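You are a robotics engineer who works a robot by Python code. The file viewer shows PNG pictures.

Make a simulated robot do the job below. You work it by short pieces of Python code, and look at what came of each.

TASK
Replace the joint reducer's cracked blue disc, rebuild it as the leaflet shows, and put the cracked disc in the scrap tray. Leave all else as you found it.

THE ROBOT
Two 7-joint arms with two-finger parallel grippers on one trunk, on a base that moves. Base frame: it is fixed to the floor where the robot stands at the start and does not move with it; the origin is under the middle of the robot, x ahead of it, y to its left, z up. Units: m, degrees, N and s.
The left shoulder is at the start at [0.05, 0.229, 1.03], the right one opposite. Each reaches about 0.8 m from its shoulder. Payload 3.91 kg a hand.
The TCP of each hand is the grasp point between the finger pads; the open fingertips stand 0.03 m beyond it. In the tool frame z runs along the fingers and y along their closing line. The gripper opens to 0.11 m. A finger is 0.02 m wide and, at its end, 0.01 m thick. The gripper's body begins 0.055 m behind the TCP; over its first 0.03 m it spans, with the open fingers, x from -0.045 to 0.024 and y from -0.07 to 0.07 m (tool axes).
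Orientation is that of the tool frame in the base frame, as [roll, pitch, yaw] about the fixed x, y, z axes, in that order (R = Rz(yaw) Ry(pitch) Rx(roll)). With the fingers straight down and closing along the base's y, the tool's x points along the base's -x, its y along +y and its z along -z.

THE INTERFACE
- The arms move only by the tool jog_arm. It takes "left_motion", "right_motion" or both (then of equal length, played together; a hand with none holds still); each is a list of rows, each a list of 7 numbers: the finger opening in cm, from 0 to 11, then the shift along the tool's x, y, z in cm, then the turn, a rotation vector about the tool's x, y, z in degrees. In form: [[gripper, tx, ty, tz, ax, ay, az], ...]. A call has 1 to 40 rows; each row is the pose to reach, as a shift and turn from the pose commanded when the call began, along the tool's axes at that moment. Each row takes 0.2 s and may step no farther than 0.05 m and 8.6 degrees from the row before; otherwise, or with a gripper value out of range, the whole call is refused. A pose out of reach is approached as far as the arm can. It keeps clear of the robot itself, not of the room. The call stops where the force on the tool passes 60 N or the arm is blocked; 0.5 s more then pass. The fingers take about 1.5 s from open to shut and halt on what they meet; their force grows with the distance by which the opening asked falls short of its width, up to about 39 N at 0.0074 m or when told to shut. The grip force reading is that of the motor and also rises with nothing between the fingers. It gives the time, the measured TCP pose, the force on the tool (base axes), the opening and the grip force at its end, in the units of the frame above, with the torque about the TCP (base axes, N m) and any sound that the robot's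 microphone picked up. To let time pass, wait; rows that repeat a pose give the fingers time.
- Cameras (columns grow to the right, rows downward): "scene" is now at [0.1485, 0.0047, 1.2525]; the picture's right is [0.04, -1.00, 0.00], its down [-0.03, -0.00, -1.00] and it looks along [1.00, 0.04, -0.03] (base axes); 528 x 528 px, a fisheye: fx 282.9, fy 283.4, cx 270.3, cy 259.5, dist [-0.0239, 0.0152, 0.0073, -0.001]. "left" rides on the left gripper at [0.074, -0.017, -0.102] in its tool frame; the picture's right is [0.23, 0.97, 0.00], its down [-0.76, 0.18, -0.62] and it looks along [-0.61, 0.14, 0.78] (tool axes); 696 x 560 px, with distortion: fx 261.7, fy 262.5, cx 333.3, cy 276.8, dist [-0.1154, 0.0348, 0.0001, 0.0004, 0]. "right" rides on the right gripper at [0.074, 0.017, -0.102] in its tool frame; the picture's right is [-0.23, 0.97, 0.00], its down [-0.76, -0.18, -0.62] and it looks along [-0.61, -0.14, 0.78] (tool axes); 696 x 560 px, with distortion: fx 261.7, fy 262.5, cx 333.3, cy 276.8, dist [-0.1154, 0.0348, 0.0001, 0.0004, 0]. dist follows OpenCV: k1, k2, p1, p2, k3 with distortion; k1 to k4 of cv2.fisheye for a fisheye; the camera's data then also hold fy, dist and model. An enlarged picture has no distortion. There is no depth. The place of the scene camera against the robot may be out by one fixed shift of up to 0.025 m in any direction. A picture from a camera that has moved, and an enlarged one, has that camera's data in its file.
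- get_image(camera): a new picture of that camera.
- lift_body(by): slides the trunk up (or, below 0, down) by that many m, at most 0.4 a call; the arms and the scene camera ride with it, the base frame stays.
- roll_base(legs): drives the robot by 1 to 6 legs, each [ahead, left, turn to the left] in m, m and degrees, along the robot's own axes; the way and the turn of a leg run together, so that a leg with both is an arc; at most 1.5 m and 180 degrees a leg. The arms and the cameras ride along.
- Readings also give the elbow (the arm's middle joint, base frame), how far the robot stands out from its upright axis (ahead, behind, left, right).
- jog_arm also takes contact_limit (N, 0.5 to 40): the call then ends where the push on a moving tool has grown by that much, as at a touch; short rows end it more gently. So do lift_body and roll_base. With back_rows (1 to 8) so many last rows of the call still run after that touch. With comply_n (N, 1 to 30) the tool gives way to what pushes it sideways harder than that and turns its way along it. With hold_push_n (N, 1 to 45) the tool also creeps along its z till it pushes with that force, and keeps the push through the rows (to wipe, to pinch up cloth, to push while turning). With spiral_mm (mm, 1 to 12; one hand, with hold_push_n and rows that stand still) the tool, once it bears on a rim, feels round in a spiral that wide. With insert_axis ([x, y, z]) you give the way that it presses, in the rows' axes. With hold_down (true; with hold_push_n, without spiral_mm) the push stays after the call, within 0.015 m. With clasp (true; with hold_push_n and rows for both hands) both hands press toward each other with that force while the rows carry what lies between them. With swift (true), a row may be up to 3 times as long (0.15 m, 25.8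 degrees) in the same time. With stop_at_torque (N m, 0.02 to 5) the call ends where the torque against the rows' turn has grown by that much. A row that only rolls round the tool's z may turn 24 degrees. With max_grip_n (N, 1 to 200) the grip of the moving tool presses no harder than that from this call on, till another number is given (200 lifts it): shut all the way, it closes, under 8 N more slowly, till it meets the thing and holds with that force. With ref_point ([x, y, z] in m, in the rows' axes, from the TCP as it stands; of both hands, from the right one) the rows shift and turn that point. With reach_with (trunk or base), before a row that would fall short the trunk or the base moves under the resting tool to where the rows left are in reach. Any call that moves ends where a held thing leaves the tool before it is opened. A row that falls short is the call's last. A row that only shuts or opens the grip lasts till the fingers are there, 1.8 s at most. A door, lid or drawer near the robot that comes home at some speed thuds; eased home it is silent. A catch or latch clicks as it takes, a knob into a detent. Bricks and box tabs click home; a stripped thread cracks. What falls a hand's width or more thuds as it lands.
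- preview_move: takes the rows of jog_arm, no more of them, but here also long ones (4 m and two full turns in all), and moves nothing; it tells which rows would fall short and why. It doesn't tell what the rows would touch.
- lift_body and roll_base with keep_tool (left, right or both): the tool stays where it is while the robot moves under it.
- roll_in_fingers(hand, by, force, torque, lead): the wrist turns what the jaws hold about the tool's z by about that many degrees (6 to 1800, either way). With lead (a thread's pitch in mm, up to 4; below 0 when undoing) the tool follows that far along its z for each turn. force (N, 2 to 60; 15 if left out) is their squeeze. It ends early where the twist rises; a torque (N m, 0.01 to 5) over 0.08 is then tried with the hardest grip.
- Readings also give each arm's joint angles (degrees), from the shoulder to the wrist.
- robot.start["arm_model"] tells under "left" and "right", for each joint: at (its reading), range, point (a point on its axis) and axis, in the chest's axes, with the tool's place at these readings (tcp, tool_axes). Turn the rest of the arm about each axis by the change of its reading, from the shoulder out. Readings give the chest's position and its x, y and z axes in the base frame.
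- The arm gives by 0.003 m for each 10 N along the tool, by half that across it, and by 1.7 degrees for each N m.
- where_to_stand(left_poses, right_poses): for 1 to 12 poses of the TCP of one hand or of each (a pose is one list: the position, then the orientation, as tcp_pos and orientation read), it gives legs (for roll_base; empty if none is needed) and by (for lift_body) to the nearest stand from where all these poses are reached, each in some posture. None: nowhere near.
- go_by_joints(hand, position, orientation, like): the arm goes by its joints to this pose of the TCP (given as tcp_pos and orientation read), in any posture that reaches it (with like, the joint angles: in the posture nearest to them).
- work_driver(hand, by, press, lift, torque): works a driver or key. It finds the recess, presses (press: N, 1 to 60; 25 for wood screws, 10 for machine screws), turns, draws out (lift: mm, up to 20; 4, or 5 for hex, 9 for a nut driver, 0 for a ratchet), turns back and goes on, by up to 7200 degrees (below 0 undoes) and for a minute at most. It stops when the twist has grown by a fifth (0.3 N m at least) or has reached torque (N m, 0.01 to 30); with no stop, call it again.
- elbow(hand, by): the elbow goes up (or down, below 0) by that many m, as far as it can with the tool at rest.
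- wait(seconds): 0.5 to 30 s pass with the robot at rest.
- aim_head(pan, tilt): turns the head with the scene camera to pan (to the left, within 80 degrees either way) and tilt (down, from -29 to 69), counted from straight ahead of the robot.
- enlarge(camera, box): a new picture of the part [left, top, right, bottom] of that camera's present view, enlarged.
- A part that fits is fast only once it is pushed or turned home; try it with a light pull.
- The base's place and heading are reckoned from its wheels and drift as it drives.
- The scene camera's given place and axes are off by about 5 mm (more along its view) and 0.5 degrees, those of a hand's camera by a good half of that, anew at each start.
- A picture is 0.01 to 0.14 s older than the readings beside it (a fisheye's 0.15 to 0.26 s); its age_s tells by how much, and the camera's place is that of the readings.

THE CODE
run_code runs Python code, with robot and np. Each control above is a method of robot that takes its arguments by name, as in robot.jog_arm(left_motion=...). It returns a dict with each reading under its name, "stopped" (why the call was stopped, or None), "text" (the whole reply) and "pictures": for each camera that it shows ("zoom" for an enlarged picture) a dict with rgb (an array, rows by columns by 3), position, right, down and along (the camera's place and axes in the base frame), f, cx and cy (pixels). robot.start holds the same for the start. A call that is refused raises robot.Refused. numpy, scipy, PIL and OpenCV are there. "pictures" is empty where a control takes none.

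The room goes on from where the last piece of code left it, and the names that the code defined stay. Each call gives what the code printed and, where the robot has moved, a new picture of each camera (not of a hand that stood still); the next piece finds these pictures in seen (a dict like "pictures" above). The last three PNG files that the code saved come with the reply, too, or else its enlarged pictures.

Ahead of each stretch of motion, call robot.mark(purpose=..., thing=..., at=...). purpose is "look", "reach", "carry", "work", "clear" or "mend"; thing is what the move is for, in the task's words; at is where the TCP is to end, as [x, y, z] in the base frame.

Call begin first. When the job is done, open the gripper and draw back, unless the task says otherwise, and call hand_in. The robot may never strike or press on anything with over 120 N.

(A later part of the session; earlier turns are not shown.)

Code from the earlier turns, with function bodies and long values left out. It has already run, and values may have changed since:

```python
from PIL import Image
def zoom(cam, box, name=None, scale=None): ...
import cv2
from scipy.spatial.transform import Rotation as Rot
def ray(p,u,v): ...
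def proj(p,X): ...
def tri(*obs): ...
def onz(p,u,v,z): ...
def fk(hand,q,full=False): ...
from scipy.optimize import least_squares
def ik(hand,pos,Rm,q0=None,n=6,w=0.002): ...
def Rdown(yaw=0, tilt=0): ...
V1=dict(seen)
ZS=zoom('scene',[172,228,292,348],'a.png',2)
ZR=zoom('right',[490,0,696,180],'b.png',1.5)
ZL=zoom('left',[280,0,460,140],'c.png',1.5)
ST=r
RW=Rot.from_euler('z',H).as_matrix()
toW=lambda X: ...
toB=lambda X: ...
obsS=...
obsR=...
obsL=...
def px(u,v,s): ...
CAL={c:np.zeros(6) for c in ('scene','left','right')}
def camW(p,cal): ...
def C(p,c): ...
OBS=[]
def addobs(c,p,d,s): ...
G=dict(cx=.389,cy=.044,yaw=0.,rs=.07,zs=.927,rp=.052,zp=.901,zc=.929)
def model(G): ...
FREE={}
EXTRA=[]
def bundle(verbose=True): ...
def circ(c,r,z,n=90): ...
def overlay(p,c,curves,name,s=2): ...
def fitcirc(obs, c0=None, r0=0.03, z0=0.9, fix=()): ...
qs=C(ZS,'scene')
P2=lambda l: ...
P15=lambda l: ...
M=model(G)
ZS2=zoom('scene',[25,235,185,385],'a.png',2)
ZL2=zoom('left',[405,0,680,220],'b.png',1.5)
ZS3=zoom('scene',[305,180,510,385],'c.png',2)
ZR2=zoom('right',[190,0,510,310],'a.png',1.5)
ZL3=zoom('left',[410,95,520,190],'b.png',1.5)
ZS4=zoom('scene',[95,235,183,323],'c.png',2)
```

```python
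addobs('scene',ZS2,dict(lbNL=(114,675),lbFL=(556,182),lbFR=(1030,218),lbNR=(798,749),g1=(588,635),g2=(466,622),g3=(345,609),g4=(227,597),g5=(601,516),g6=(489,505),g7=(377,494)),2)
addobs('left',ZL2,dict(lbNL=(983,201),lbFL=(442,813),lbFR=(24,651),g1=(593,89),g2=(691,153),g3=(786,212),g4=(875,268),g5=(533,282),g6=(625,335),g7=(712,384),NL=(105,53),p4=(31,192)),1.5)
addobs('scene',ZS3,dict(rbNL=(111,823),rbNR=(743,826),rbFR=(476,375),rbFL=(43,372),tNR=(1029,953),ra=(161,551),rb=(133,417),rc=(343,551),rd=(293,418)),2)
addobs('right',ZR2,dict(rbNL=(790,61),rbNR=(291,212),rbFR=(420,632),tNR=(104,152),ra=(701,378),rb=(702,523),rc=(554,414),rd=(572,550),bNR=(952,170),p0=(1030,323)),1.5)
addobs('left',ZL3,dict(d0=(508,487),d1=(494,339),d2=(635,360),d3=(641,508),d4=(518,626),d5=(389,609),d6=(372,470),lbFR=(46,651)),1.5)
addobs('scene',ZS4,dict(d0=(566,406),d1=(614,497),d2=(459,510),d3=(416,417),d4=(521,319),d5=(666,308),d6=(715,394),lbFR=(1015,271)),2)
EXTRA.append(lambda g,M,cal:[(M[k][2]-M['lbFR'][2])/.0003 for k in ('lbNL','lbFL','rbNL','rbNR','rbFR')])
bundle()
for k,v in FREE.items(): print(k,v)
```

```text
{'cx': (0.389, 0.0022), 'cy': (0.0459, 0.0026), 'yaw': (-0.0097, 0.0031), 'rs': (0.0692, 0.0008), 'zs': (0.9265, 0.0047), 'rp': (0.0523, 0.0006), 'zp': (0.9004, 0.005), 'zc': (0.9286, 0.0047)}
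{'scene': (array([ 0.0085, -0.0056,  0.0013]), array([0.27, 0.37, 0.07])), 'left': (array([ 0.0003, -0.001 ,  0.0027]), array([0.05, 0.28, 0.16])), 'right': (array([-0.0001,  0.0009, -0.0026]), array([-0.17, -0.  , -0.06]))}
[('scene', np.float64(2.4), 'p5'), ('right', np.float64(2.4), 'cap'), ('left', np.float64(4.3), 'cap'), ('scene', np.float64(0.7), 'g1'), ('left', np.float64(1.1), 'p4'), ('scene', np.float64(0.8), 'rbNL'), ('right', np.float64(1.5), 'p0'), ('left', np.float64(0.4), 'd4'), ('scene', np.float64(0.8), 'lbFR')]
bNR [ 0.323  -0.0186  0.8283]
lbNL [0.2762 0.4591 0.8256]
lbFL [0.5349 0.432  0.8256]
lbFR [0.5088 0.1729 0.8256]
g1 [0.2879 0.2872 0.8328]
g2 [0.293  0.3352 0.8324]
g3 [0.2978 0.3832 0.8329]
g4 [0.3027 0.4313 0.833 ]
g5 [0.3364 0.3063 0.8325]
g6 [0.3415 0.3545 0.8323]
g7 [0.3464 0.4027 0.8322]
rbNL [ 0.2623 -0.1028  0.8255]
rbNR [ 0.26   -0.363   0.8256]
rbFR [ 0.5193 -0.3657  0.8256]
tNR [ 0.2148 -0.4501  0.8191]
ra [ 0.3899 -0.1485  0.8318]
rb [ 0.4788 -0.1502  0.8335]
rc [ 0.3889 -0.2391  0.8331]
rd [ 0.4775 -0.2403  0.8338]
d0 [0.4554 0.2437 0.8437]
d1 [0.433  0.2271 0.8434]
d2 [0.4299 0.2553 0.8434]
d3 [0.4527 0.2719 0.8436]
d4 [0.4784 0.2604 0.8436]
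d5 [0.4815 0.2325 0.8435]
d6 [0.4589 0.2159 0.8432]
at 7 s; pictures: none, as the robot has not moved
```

```python
from scipy.spatial.transform import Slerp
LAST=ST
GR={'left':11.,'right':11.}
def pose(hand,r=None):
    r=r or LAST
    return toW(r[hand+'_tcp_pos']),RW.T@Rot.from_euler('xyz',r[hand+'_orientation'],degrees=True).as_matrix()
def yawof(R): return np.degrees(np.arctan2(-R[1,0],-R[0,0]))
def show(r,hands=('left',)):
    global LAST
    LAST=r
    print('t',r['t'],'stopped',r['stopped'])
    for h in hands:
        p,R=pose(h,r)
        print(' ',h,'p',p,'zax',np.degrees(R[:,2]).round(2) if abs(R[2,2])>.9 else R[:,2],'yaw %.2f'%yawof(R),'F',(np.array(r[h+'_contact_force'])@RW).round(1),'T',(np.array(r[h+'_wrist_torque'])@RW).round(2),'open',r[h+'_opening'],'gf',r[h+'_grip_force'],'q',r[h+'_joint angles'])
    known=set(robot.start)
    ex={k:v for k,v in r.items() if k not in known}
    if ex: print('  ',ex)
    for l in r['text'].split('\n'):
        if l.split(':')[0] not in known and l.split(':')[0] not in ex: print('  >',l)
    return r
def path(hand,wps,v=0.04,w=7.5,blend=0.03,start=None,ease=True,nmin=2):
    # wps: list of (pos,R or None,grip or None); returns list of (pos,R,grip)
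    p0,R0=start if start is not None else pose(hand)
    P=[np.array(p0)];Rs=[R0];g=[GR[hand]]
    for wp in wps:
        P.append(np.array(wp[0],float));Rs.append(wp[1] if len(wp)>1 and wp[1] is not None else Rs[-1]);g.append(wp[2] if len(wp)>2 and wp[2] is not None else g[-1])
    P=np.array(P);n=len(P)-1;d=np.linalg.norm(np.diff(P,axis=0),axis=1)
    u=np.linspace(0,n,400*n+1);X=np.stack([np.interp(u,np.arange(n+1),P[:,k]) for k in range(3)],1)
    for i in range(1,n):
        b=min(blend,d[i-1]*.5,d[i]*.5)
        if b<1e-4: continue
        ua,ub=i-b/d[i-1],i+b/d[i];A=P[i]+(P[i-1]-P[i])*b/d[i-1];B=P[i]+(P[i+1]-P[i])*b/d[i]
        m=(u>=ua)&(u<=ub);t=np.interp(u[m],[ua,i,ub],[0,.5,1])[:,None];X[m]=(1-t)**2*A+2*t*(1-t)*P[i]+t**2*B
    sl=Slerp(np.arange(n+1),Rot.from_matrix(Rs));RR=sl(u)
    ds=np.maximum(np.linalg.norm(np.diff(X,axis=0),axis=1)/v,np.degrees((RR[:-1].inv()*RR[1:]).magnitude())/w)+1e-9
    s=np.r_[0,np.cumsum(ds)];S=s[-1]
    N=nmin
    while True:
        k=np.arange(1,N+1);sp=np.minimum(1,np.minimum(k,N+1-k)/3.) if ease else np.ones(N)
        if sp.sum()>=S: break
        N+=1
    uu=np.interp(np.cumsum(sp)/sp.sum()*S,s,u);uu[-1]=n
    return [(np.array([np.interp(a,u,X[:,k]) for k in range(3)]),sl(a).as_matrix(),g[min(n,int(np.ceil(a-1e-9)))]) for a in uu]
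def torows(hand,pl,start=None):
    p0,R0=start if start is not None else pose(hand)
    return [[float(g),*((p-p0)@R0*100).tolist(),*np.degrees(Rot.from_matrix(R0.T@R).as_rotvec()).tolist()] for p,R,g in pl]
def go(hand,wps,hold=0,prev=False,v=0.04,w=7.5,blend=0.03,ease=True,nmin=2,**kw):
    rows=torows(hand,path(hand,wps,v,w,blend,ease=ease,nmin=nmin));rows+= [rows[-1]]*hold
    if prev: print(len(rows),robot.preview_move(**{hand+'_motion':rows})['text']);return
    r=robot.jog_arm(**{hand+'_motion':rows},**kw);GR[hand]=rows[-1][0]
    return show(r,(hand,))
def grip(hand,g,n=1,**kw):
    r=robot.jog_arm(**{hand+'_motion':[[g,0,0,0,0,0,0]]*n},**kw);GR[hand]=g
    return show(r,(hand,))
def mark(p,t,at): robot.mark(purpose=p,thing=t,at=[round(float(a),4) for a in toB(at)])
cx,cy=G['cx'],G['cy']
mark('reach','red cap',[cx,cy,0.95])
go('left',[([cx,cy,1.06],Rdown(0),6.),([cx,cy,0.995],)],prev=True)
go('left',[([cx,cy,1.06],Rdown(0),6.),([cx,cy,0.995],)])
```

```text
8 every row is in reach
t 9.2 stopped None
  left p [0.3883 0.0466 0.9965] zax [ -0.1   0.2 -57.3] yaw -0.07 F [ 1.  -0.5  0.5] T [-0.02  0.    0.  ] open 0.0593 gf 0.0 q [112.4, 24.3, -97.4, 106.7, -69.9, 86.4, -99.7]
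   {"left joints allow a turn about the tool's z of": [70.0, -310.0]}
at 9 s; pictures: scene, left
```

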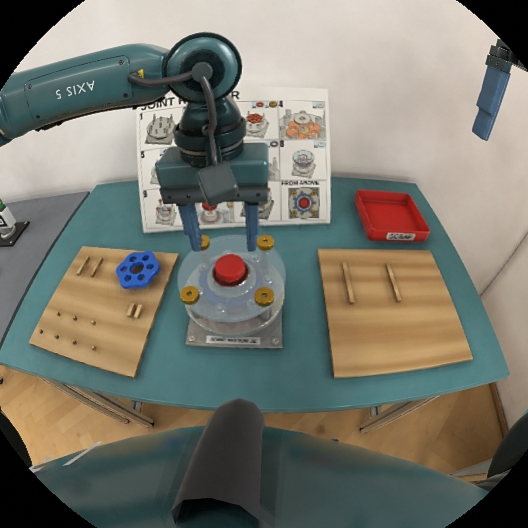

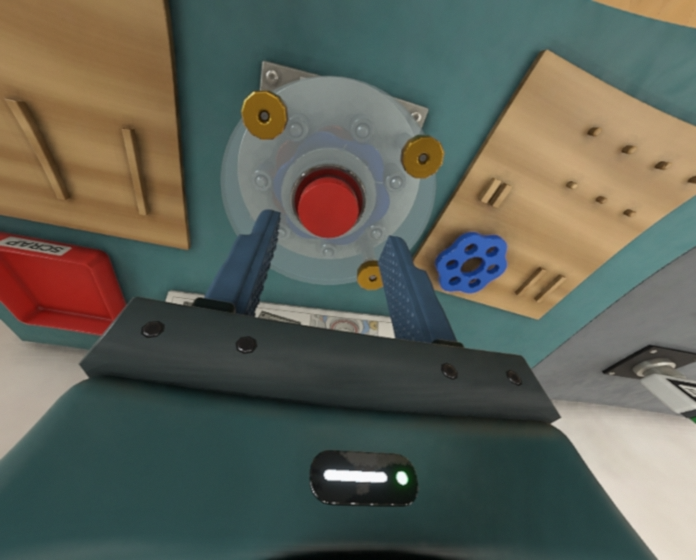

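```python
ZL4=zoom('left',[205,55,465,300],'a.png',2)
ZS5=zoom('scene',[170,190,290,310],'b.png',2)
ZL5=zoom('left',[405,40,696,325],'c.png',2)
```

```text
at 9 s; pictures: a.png, b.png, c.png
```

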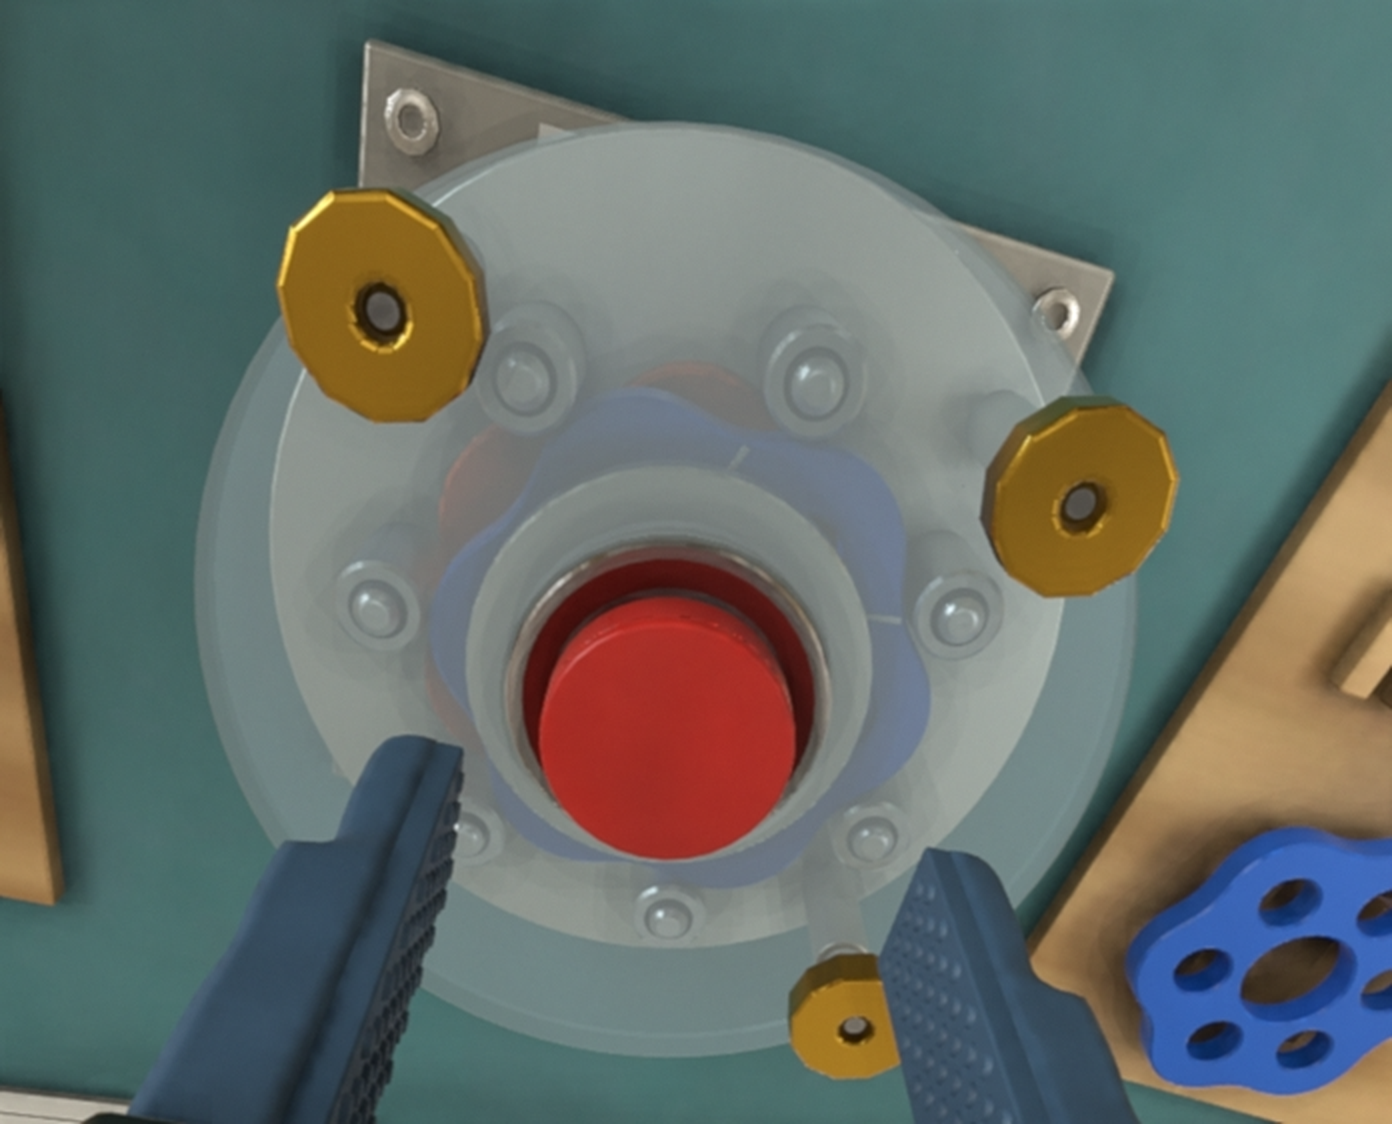

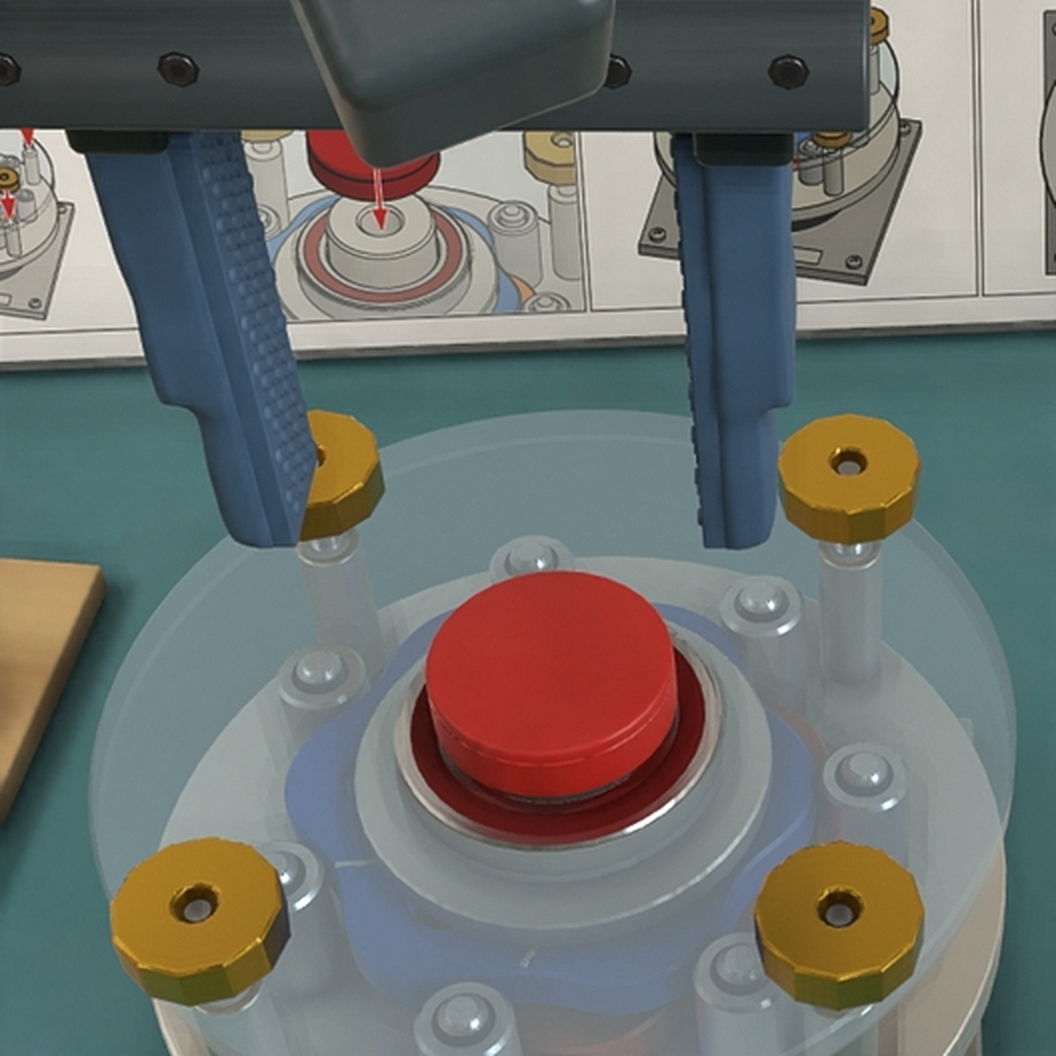

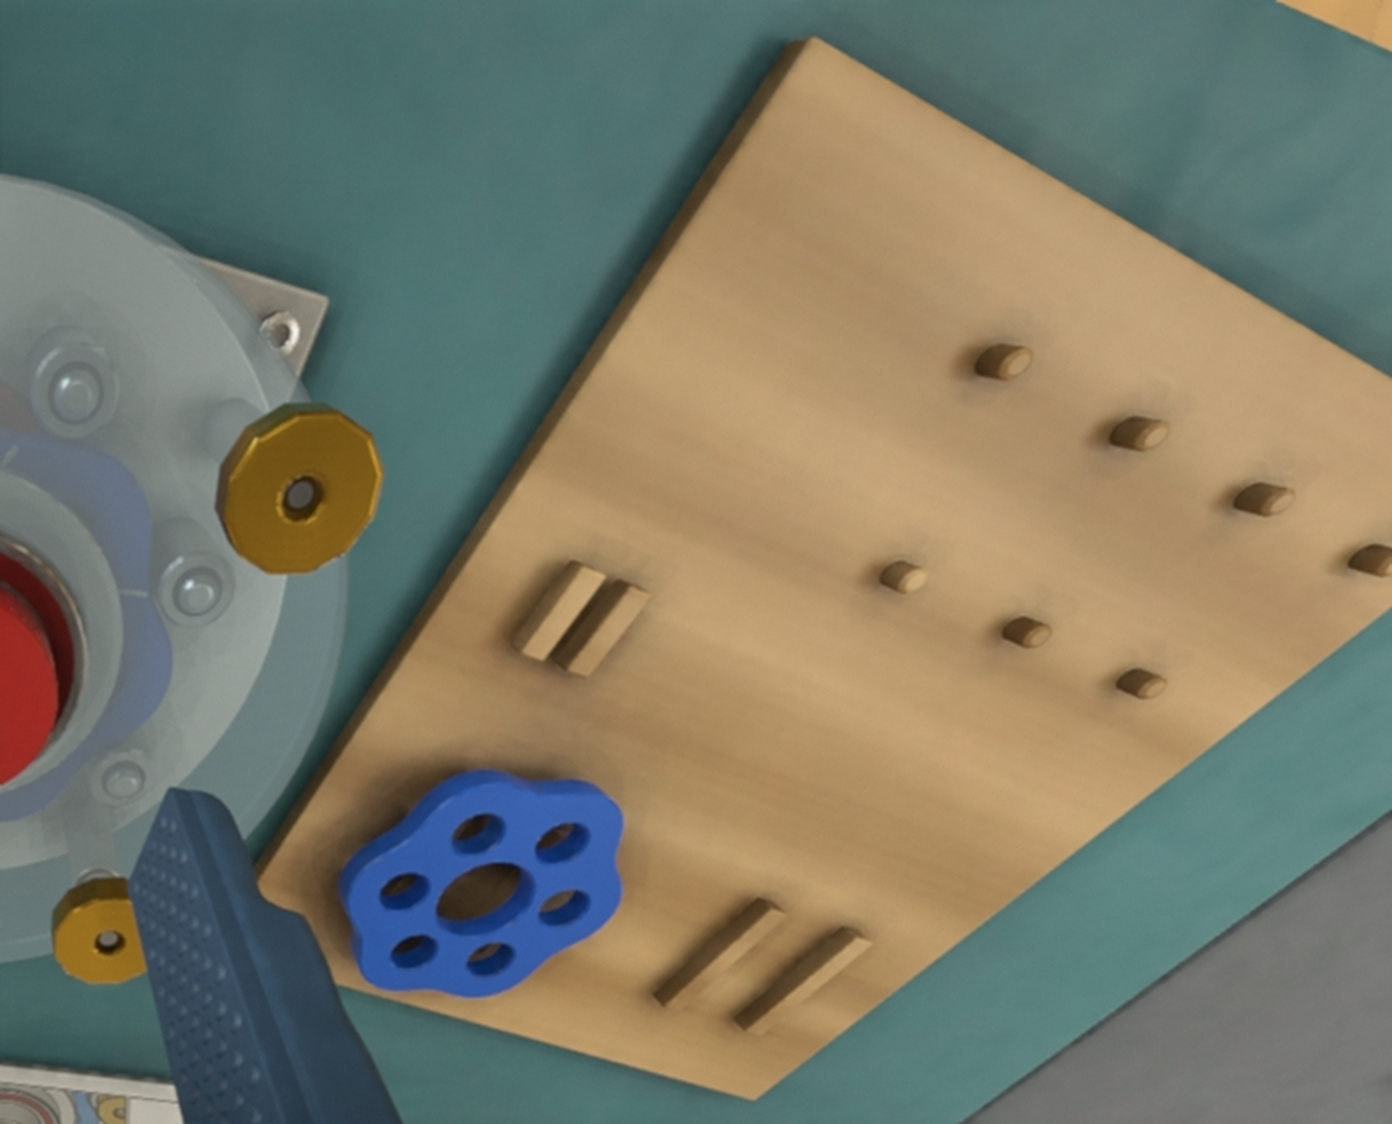

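```python
addobs('left',ZL4,dict(NR=(381,306),NL=(1082,502),FL=(855,1025),p6=(522,378),p5=(818,382),p4=(959,621),p3=(871,842),p2=(667,918),p0=(375,607),bNR=(412,121),bNL=(1056,312)),2)
addobs('left',ZL5,dict(NL=(301,494),FL=(108,938),lbNR=(816,37),lbFL=(755,1101),g1=(1017,362),g2=(1155,434),g3=(1282,500),g5=(914,579),g6=(1040,634),g7=(1156,686),d0=(486,898),d1=(479,834),d2=(562,841),d3=(564,906),d4=(490,959),d5=(414,951),d6=(405,890)),2)
addobs('scene',ZS5,dict(FR=(849,467),NL=(199,909),NR=(840,913)),2)
OBS[0][2]['bNL']=px(196,957,2)
for o in OBS[1:3]: o[2].pop('cap',None)
G.update(fx=.0095,fz=.03,fd=0.)
TIPS=[]  # cam,pic,pose,opening,(sx,sy),uv
def addtip(c,p,hand,d,s):
    for k,uv in d.items(): TIPS.append((c,p,pose(hand),LAST[hand+'_opening'],k,px(*uv,s)))
def tipres(g,M,cal):
    R=[(g['fx']-.0095)/.001,(g['fz']-.03)/.0007,g['fd']/.001]
    for c,p,(t,Rm),op,(sx,sy),uv in TIPS:
        X=t+Rm@np.array([sx*g['fx'],sy*(op/2+g['fd']),g['fz']])
        R+=list((proj(camW(p,cal[c]),X)[0]-uv)/1.5)
    return np.array(R)
EXTRA.append(tipres)
addtip('left',ZL4,'left',{(1,-1):(463,747),(1,1):(926,848),(-1,1):(881,960)},2)
addtip('scene',ZS5,'left',{(1,1):(295,547),(1,-1):(704,547)},2)
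bundle()
print(tipres(G,None,CAL).round(1))
for k in ('lbFR','lbNR','d0','d1','d2','d3','d4','d5','d6','g1','g5'): print(k,FREE[k])
qs=C(ZS,'scene');ql=C(ZL4,'left')
print('cap top',fitcirc([(qs,P2([(545,236),(417,330),(661,320),(535,416)])),(ql,P2([(540,745),(795,745),(667,859),(667,627)]))]))
print('cap bottom',fitcirc([(qs,P2([(535,458),(470,443),(610,440)]))],r0=.0202,fix='xyr'))
print('cover top',fitcirc([(qs,P2([(580,75),(84,440),(998,395),(560,783)])),(ql,P2([(195,585),(1137,620),(670,1057),(240,790)]))]))
print('cover bot',fitcirc([(qs,P2([(560,803),(580,97)]))],r0=.0785,fix='xyr'))
print('bearing',fitcirc([(qs,P2([(386,395),(709,380),(545,507),(440,478),(660,465)])),(ql,P2([(505,700),(832,695),(667,543)]))]))
print('flange',fitcirc([(qs,P2([(346,440),(756,420),(545,588),(410,545),(700,530)])),(ql,P2([(467,660),(872,660),(667,466)]))]))
M=model(G)
print('nut NR',fitcirc([(qs,P2([(823,503),(741,575),(907,575),(822,639)])),(ql,P2([(279,295),(481,330),(360,190),(400,422)]))],c0=M['NR'][:2]))
print('nut NR bot',fitcirc([(qs,P2([(822,668)]))],c0=M['NR'][:2],r0=.0128,fix='xyr'))
```

```text
{'cx': (0.3909, 0.0009), 'cy': (0.0442, 0.0004), 'yaw': (-0.0101, 0.0026), 'rs': (0.0696, 0.0002), 'zs': (0.9243, 0.0013), 'rp': (0.0525, 0.0001), 'zp': (0.8981, 0.0014), 'zc': (0.9259, 0.0014), 'fx': (0.0093, 0.0003), 'fz': (0.03, 0.0007), 'fd': (0.0008, 0.0003)}
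{'scene': (array([ 0.0097, -0.0045,  0.0031]), array([0.34, 0.5 , 0.07])), 'left': (array([-0.0005, -0.    ,  0.0039]), array([ 0.03,  0.14, -0.04])), 'right': (array([-0.0024,  0.0014, -0.0016]), array([-0.28, -0.07, -0.04]))}
[('scene', np.float64(2.4), 'p5'), ('right', np.float64(2.5), 'p5'), ('left', np.float64(1.3), 'p4'), ('scene', np.float64(1.8), 'lbNR'), ('left', np.float64(1.2), 'p4'), ('scene', np.float64(0.7), 'rbNL'), ('right', np.float64(1.5), 'p0'), ('left', np.float64(0.3), 'd1'), ('scene', np.float64(0.9), 'lbFR'), ('left', np.float64(1.6), 'p4'), ('left', np.float64(0.8), 'lbNR'), ('scene', np.float64(0.5), 'FR')]
[-0.2  0.   0.8 -0.4  0.3  0.7  0.  -0.   0.1  1.3 -0.  -0.5  0.4]
lbFR [0.5113 0.1712 0.8224]
lbNR [0.2513 0.1968 0.8239]
d0 [0.4575 0.2422 0.8403]
d1 [0.4351 0.2255 0.8401]
d2 [0.4319 0.2539 0.84  ]
d3 [0.4548 0.2705 0.8401]
d4 [0.4806 0.2589 0.8403]
d5 [0.4838 0.231  0.8401]
d6 [0.4611 0.2144 0.8397]
g1 [0.2896 0.2859 0.8297]
g5 [0.3382 0.3051 0.8295]
cap top (array([0.3931, 0.0446, 0.0206, 0.9233]), np.float64(0.00052))
cap bottom (array([0.3909, 0.0442, 0.0202, 0.9145]), np.float64(0.00021))
cover top (array([0.3918, 0.0443, 0.0794, 0.9091]), np.float64(0.00064))
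cover bot (array([0.3909, 0.0442, 0.0785, 0.9041]), np.float64(0.00064))
bearing (array([0.3921, 0.0442, 0.0281, 0.9103]), np.float64(0.00066))
flange (array([0.3913, 0.0442, 0.0362, 0.8999]), np.float64(0.00094))
nut NR (array([ 0.3417, -0.0047,  0.0129,  0.9239]), np.float64(0.0002))
nut NR bot (array([ 0.3412, -0.0045,  0.0128,  0.9165]), np.float64(0.0))
at 9 s; pictures: none, as the robot has not moved
```

```python
cx,cy=G['cx'],G['cy']
mark('reach','red cap',[cx,cy,0.9445])
go('left',[([cx,cy,0.9445],Rdown(0),5.0)],v=0.015)
grip('left',0,n=3)
ZA=zoom('scene',[180,215,280,315],'a.png',2)
ZB=zoom('left',[230,130,440,310],'b.png',2)
```

```text
t 10.7 stopped None
  left p [0.3905 0.0431 0.9465] zax [  0.1   -0.3  -57.29] yaw 0.13 F [1.  0.1 6.9] T [ 0.24  0.05 -0.06] open 0.05 gf 0.5 q [107.3, 23.9, -100.6, 108.0, -76.0, 81.6, -98.4]
   {"left joints allow a turn about the tool's z of": [70.0, -300.0]}
t 11.7 stopped None
  left p [0.3922 0.0448 0.9465] zax [  0.1  -0.1 -57.3] yaw 0.03 F [-0.5  2.5  5.6] T [ 0.21  0.03 -0.05] open 0.0397 gf 38.1 q [107.3, 23.8, -100.7, 108.0, -76.0, 81.9, -98.3]
   {'left_mean force': [-0.27, 1.92, 5.94], 'right_mean force': [0.15, -0.22, -0.11], "left joints allow a turn about the tool's z of": [70.0, -300.0]}
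at 12 s; pictures: scene, left, a.png, b.png
```

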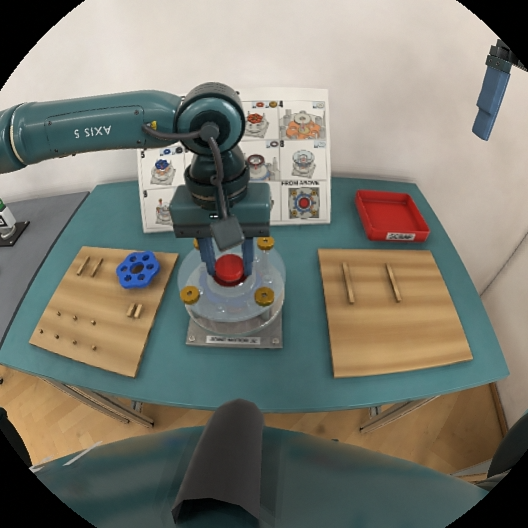

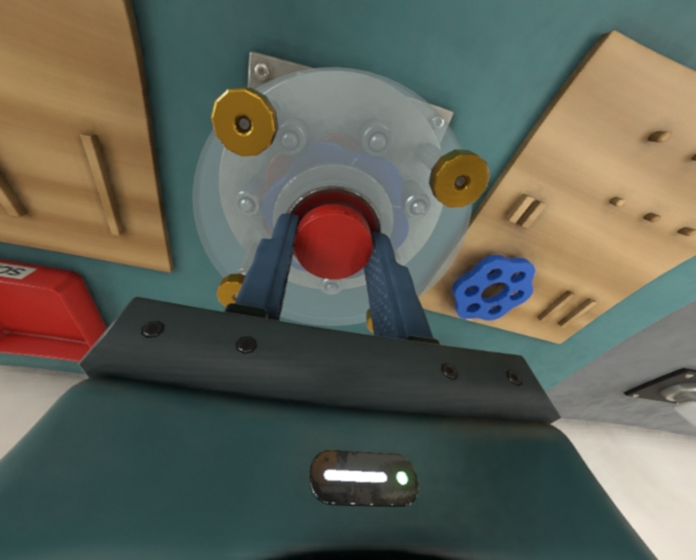

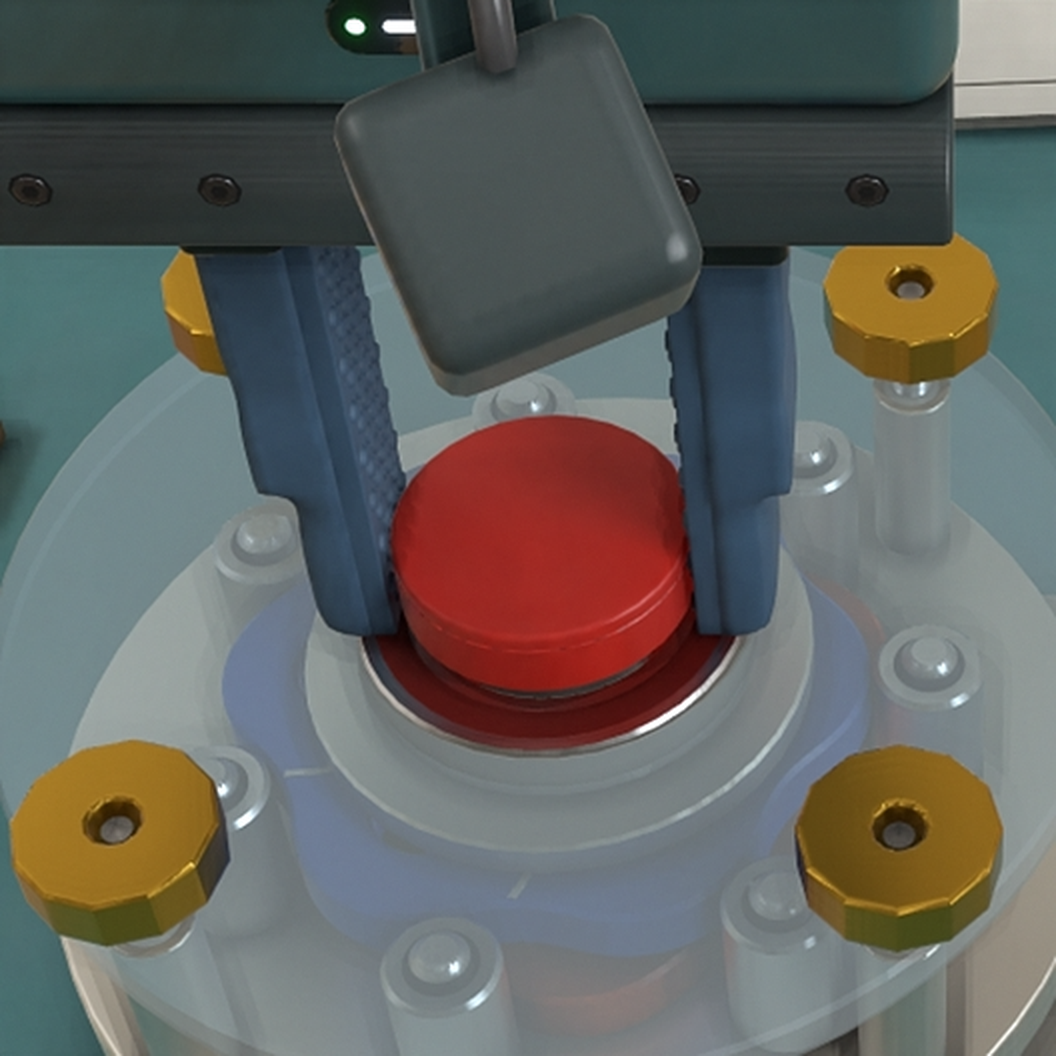

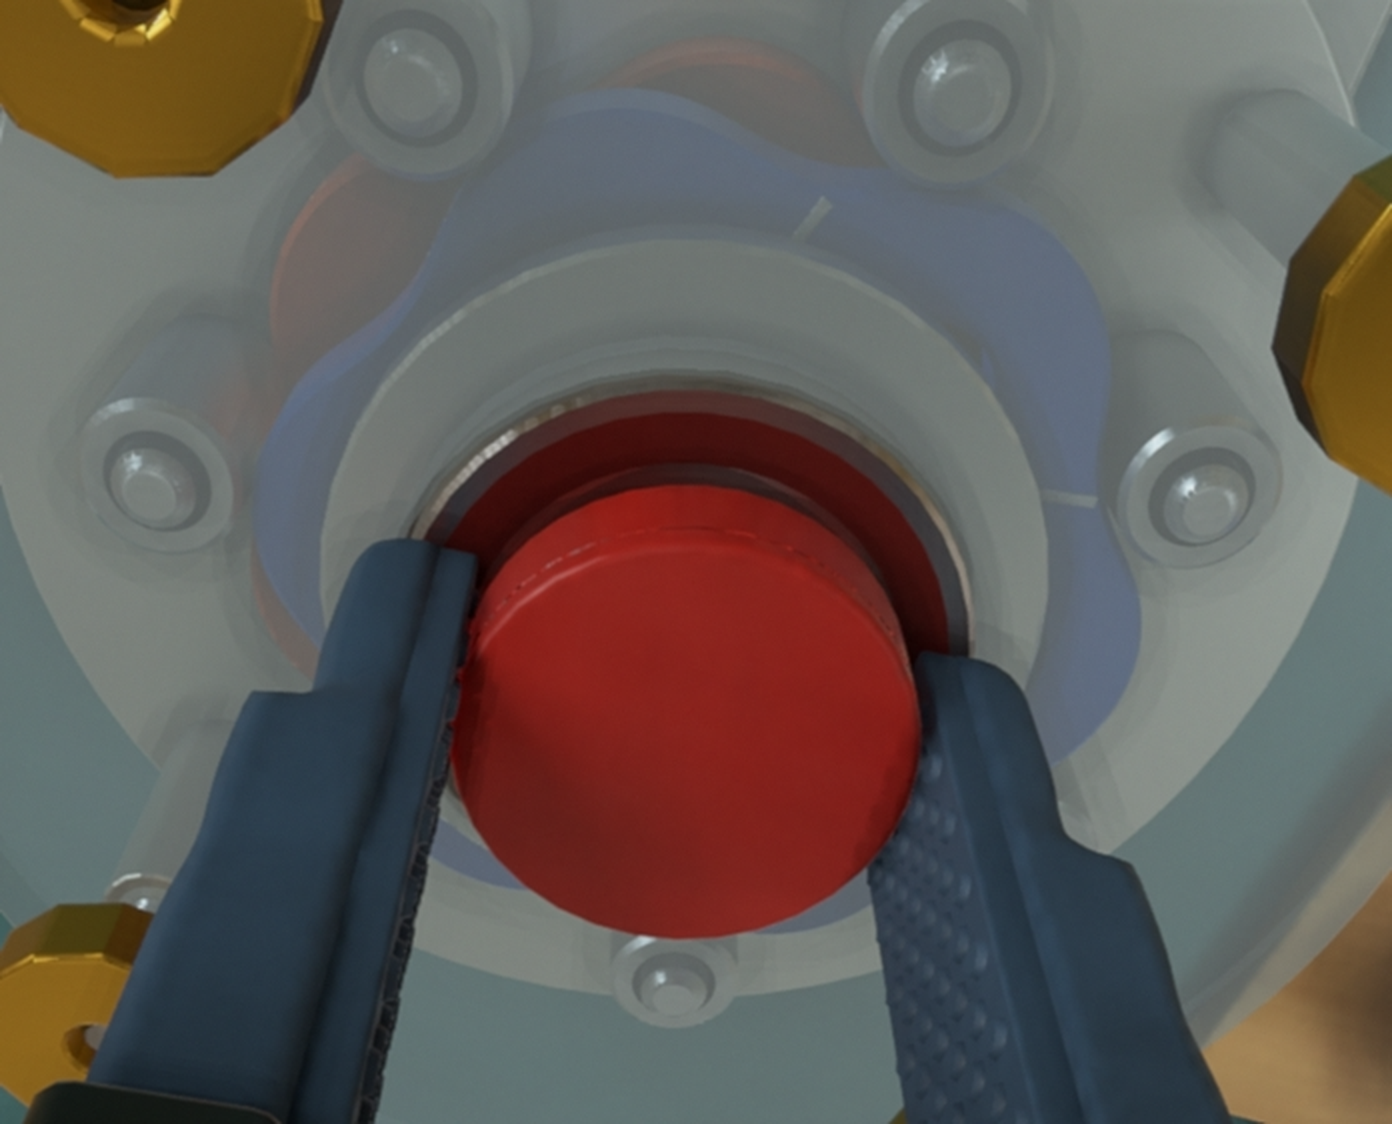

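```python
CMD={'left':(np.array([0.3911,0.0439,0.9445]),Rdown(0)),'right':pose('right')}
LOG=[]
def resync(hand,r=None):
    r=r or LAST;p,R=pose(hand,r);F=np.array(r[hand+'_contact_force'])@RW
    f=R.T@F
    if np.linalg.norm(f)<2.0: f=f*0
    CMD[hand]=(p-R@(f*np.array([.00015,.00015,.0003])),R)
def after(hand,r,pl,free=True):
    if r['stopped'] is None and free:
        CMD[hand]=(pl[-1][0],pl[-1][1]);p,R=pose(hand,r)
        d=np.r_[(p-CMD[hand][0])*1000,np.degrees(Rot.from_matrix(R@CMD[hand][1].T).as_rotvec())];LOG.append((hand,CMD[hand][0],d));print('   meas-cmd',d.round(2))
    else: resync(hand,r);print('   resynced',CMD[hand][0])
def go(hand,wps,hold=0,prev=False,v=0.04,w=7.5,blend=0.03,ease=True,nmin=2,**kw):
    pl=path(hand,wps,v,w,blend,start=CMD[hand],ease=ease,nmin=nmin)
    rows=torows(hand,pl,CMD[hand]);rows+= [rows[-1]]*hold
    if prev: print(len(rows),robot.preview_move(**{hand+'_motion':rows})['text']);return
    r=robot.jog_arm(**{hand+'_motion':rows},**kw);GR[hand]=rows[-1][0]
    show(r,(hand,));after(hand,r,pl,not any(k in kw for k in ('hold_push_n','comply_n')));return r
ZC1=zoom('left',[190,50,500,330])
PC1=pose('left')
CAPGRIP=CMD['left'][0].copy()
mark('work','red cap',[0.3911,0.0439,0.975])
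go('left',[([0.3911,0.0439,0.975],)],v=0.005,contact_limit=38)
zoom('scene',[180,215,280,315],'a.png',2)
```

```text
t 14.0 stopped None
  left p [0.3903 0.0444 0.9745] zax [  0.1   -0.4  -57.29] yaw 0.13 F [-0.2  0.7  0.1] T [0.   0.   0.01] open 0.0397 gf 38.9 q [109.6, 24.2, -98.1, 107.1, -72.9, 84.6, -99.0]
   {"left joints allow a turn about the tool's z of": [70.0, -310.0], 'heard': 'pop'}
   meas-cmd [-0.77  0.53 -0.5  -0.4  -0.1   0.13]
at 14 s; pictures: scene, left, a.png
```

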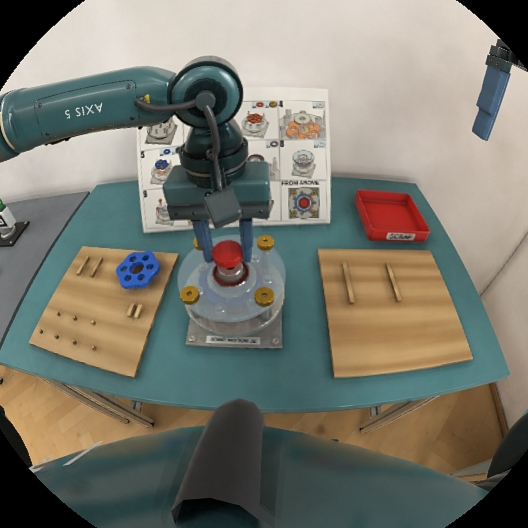

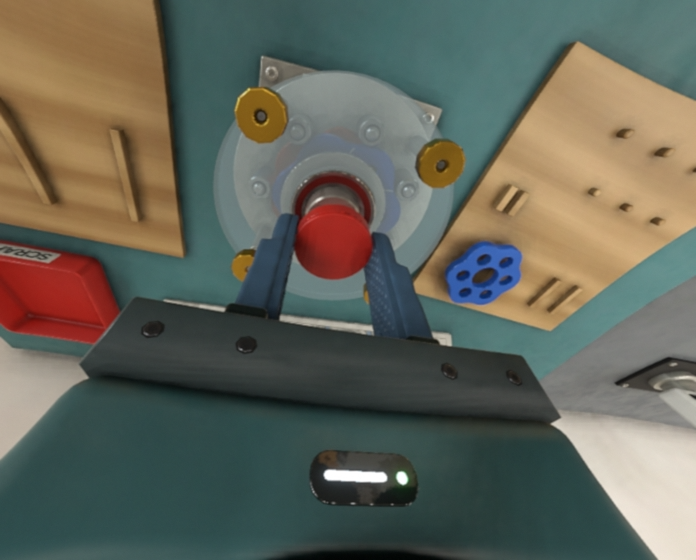

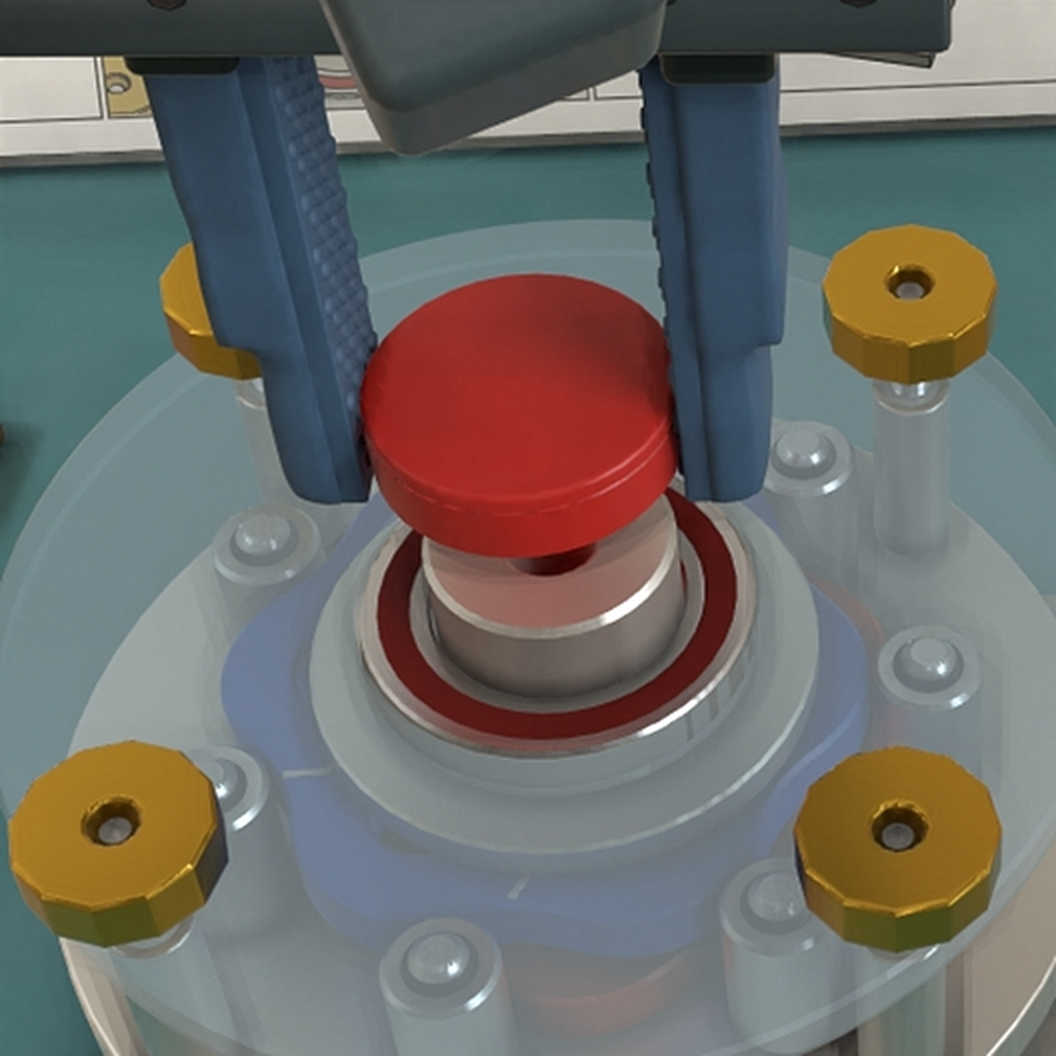

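```python
q=C(ZS4,'scene')
print('short rails',[onz(q,*px(u,v,2),0.830)[:2] for u,v in [(427,880),(557,895),(620,767),(490,758)]])
q=C(ZL2,'left')
print('med rails',[onz(q,*px(u,v,1.5),0.830)[:2] for u,v in [(443,603),(372,705),(511,633),(437,731)]])
q=C(V1['scene'],'scene');print('leaflet foot',onz(q,143,232,.818),onz(q,330,225,.818))
CAPXY=np.array([0.40,0.408])
mark('carry','red cap',[*CAPXY,0.853])
go('left',[([0.392,0.12,0.985],),([*CAPXY,0.95],),([*CAPXY,0.862],)],blend=0.05)
go('left',[([*CAPXY,0.848],)],v=0.002,contact_limit=3)
```

```text
short rails [array([0.3591, 0.2366]), array([0.3561, 0.2132]), array([0.3818, 0.2108]), array([0.3837, 0.2346])]
med rails [array([0.4448, 0.3511]), array([0.4934, 0.3495]), array([0.4486, 0.3919]), array([0.4972, 0.3902])]
leaflet foot [0.5872 0.2791 0.818 ] [ 0.6054 -0.1472  0.818 ]
t 17.3 stopped None
  left p [0.4006 0.4087 0.8592] zax [  0.1   -0.4  -57.29] yaw 0.13 F [-0.5 -0.2  0.2] T [-0.01  0.   -0.02] open 0.0397 gf 38.8 q [100.1, 78.7, -109.2, 106.7, -90.4, 80.3, -152.3]
   {"left joints allow a turn about the tool's z of": [20.0, -320.0]}
   meas-cmd [ 0.65  0.67 -2.8  -0.4  -0.1   0.13]
t 18.6 stopped stopped in row 4 (left hand): the force on the tool changed by as much as was asked; the commanded pose now lies on the row's line, as far along as the tool got
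  left p [0.4004 0.4081 0.8578] zax [  0.1   -0.4  -57.29] yaw 0.13 F [-0.2 -0.3  0. ] T [ 0.    0.   -0.03] open 0.0397 gf 39.1 q [99.8, 78.6, -109.1, 106.7, -90.5, 80.2, -152.2]
   {"left joints allow a turn about the tool's z of": [20.0, -320.0], 'stopped in row 4 (left hand)': "the force on the tool changed by as much as was asked; the commanded pose now lies on the row's line, as far along as the tool got"}
   resynced [0.4004 0.4081 0.8578]
at 19 s; pictures: scene, left
```

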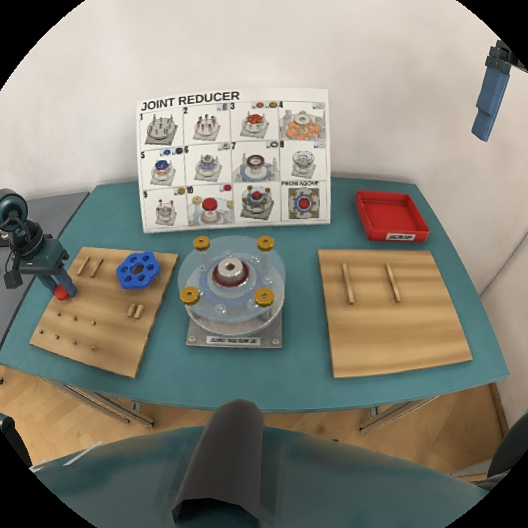

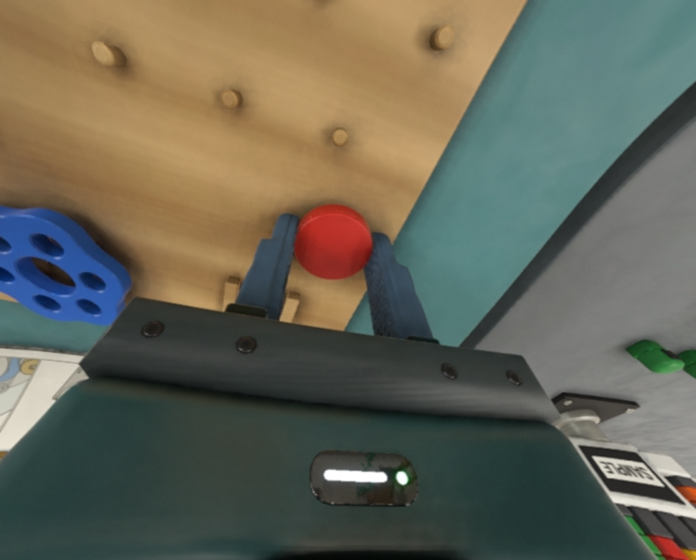

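```python
ZL6=zoom('left',[0,0,480,340],'a.png',2)
ZS6=zoom('scene',[20,250,108,338],'b.png',2)
ZS7=zoom('scene',[172,228,292,348],'c.png',2)
print(LAST['chest position'],LAST['chest axes'],LAST['robot x, y, heading'],ZS7['position'],ZS['position'])
```

```text
[0.4431, -0.3644, 1.0918] [[0.9708, 0.2397, 0.0], [-0.2397, 0.9708, 0.0001], [0.0, -0.0001, 1.0]] [0.4413, -0.3615, 13.9] [ 0.5657 -0.3341  1.2212] [ 0.5659 -0.3341  1.2201]
at 19 s; pictures: a.png, b.png, c.png
```

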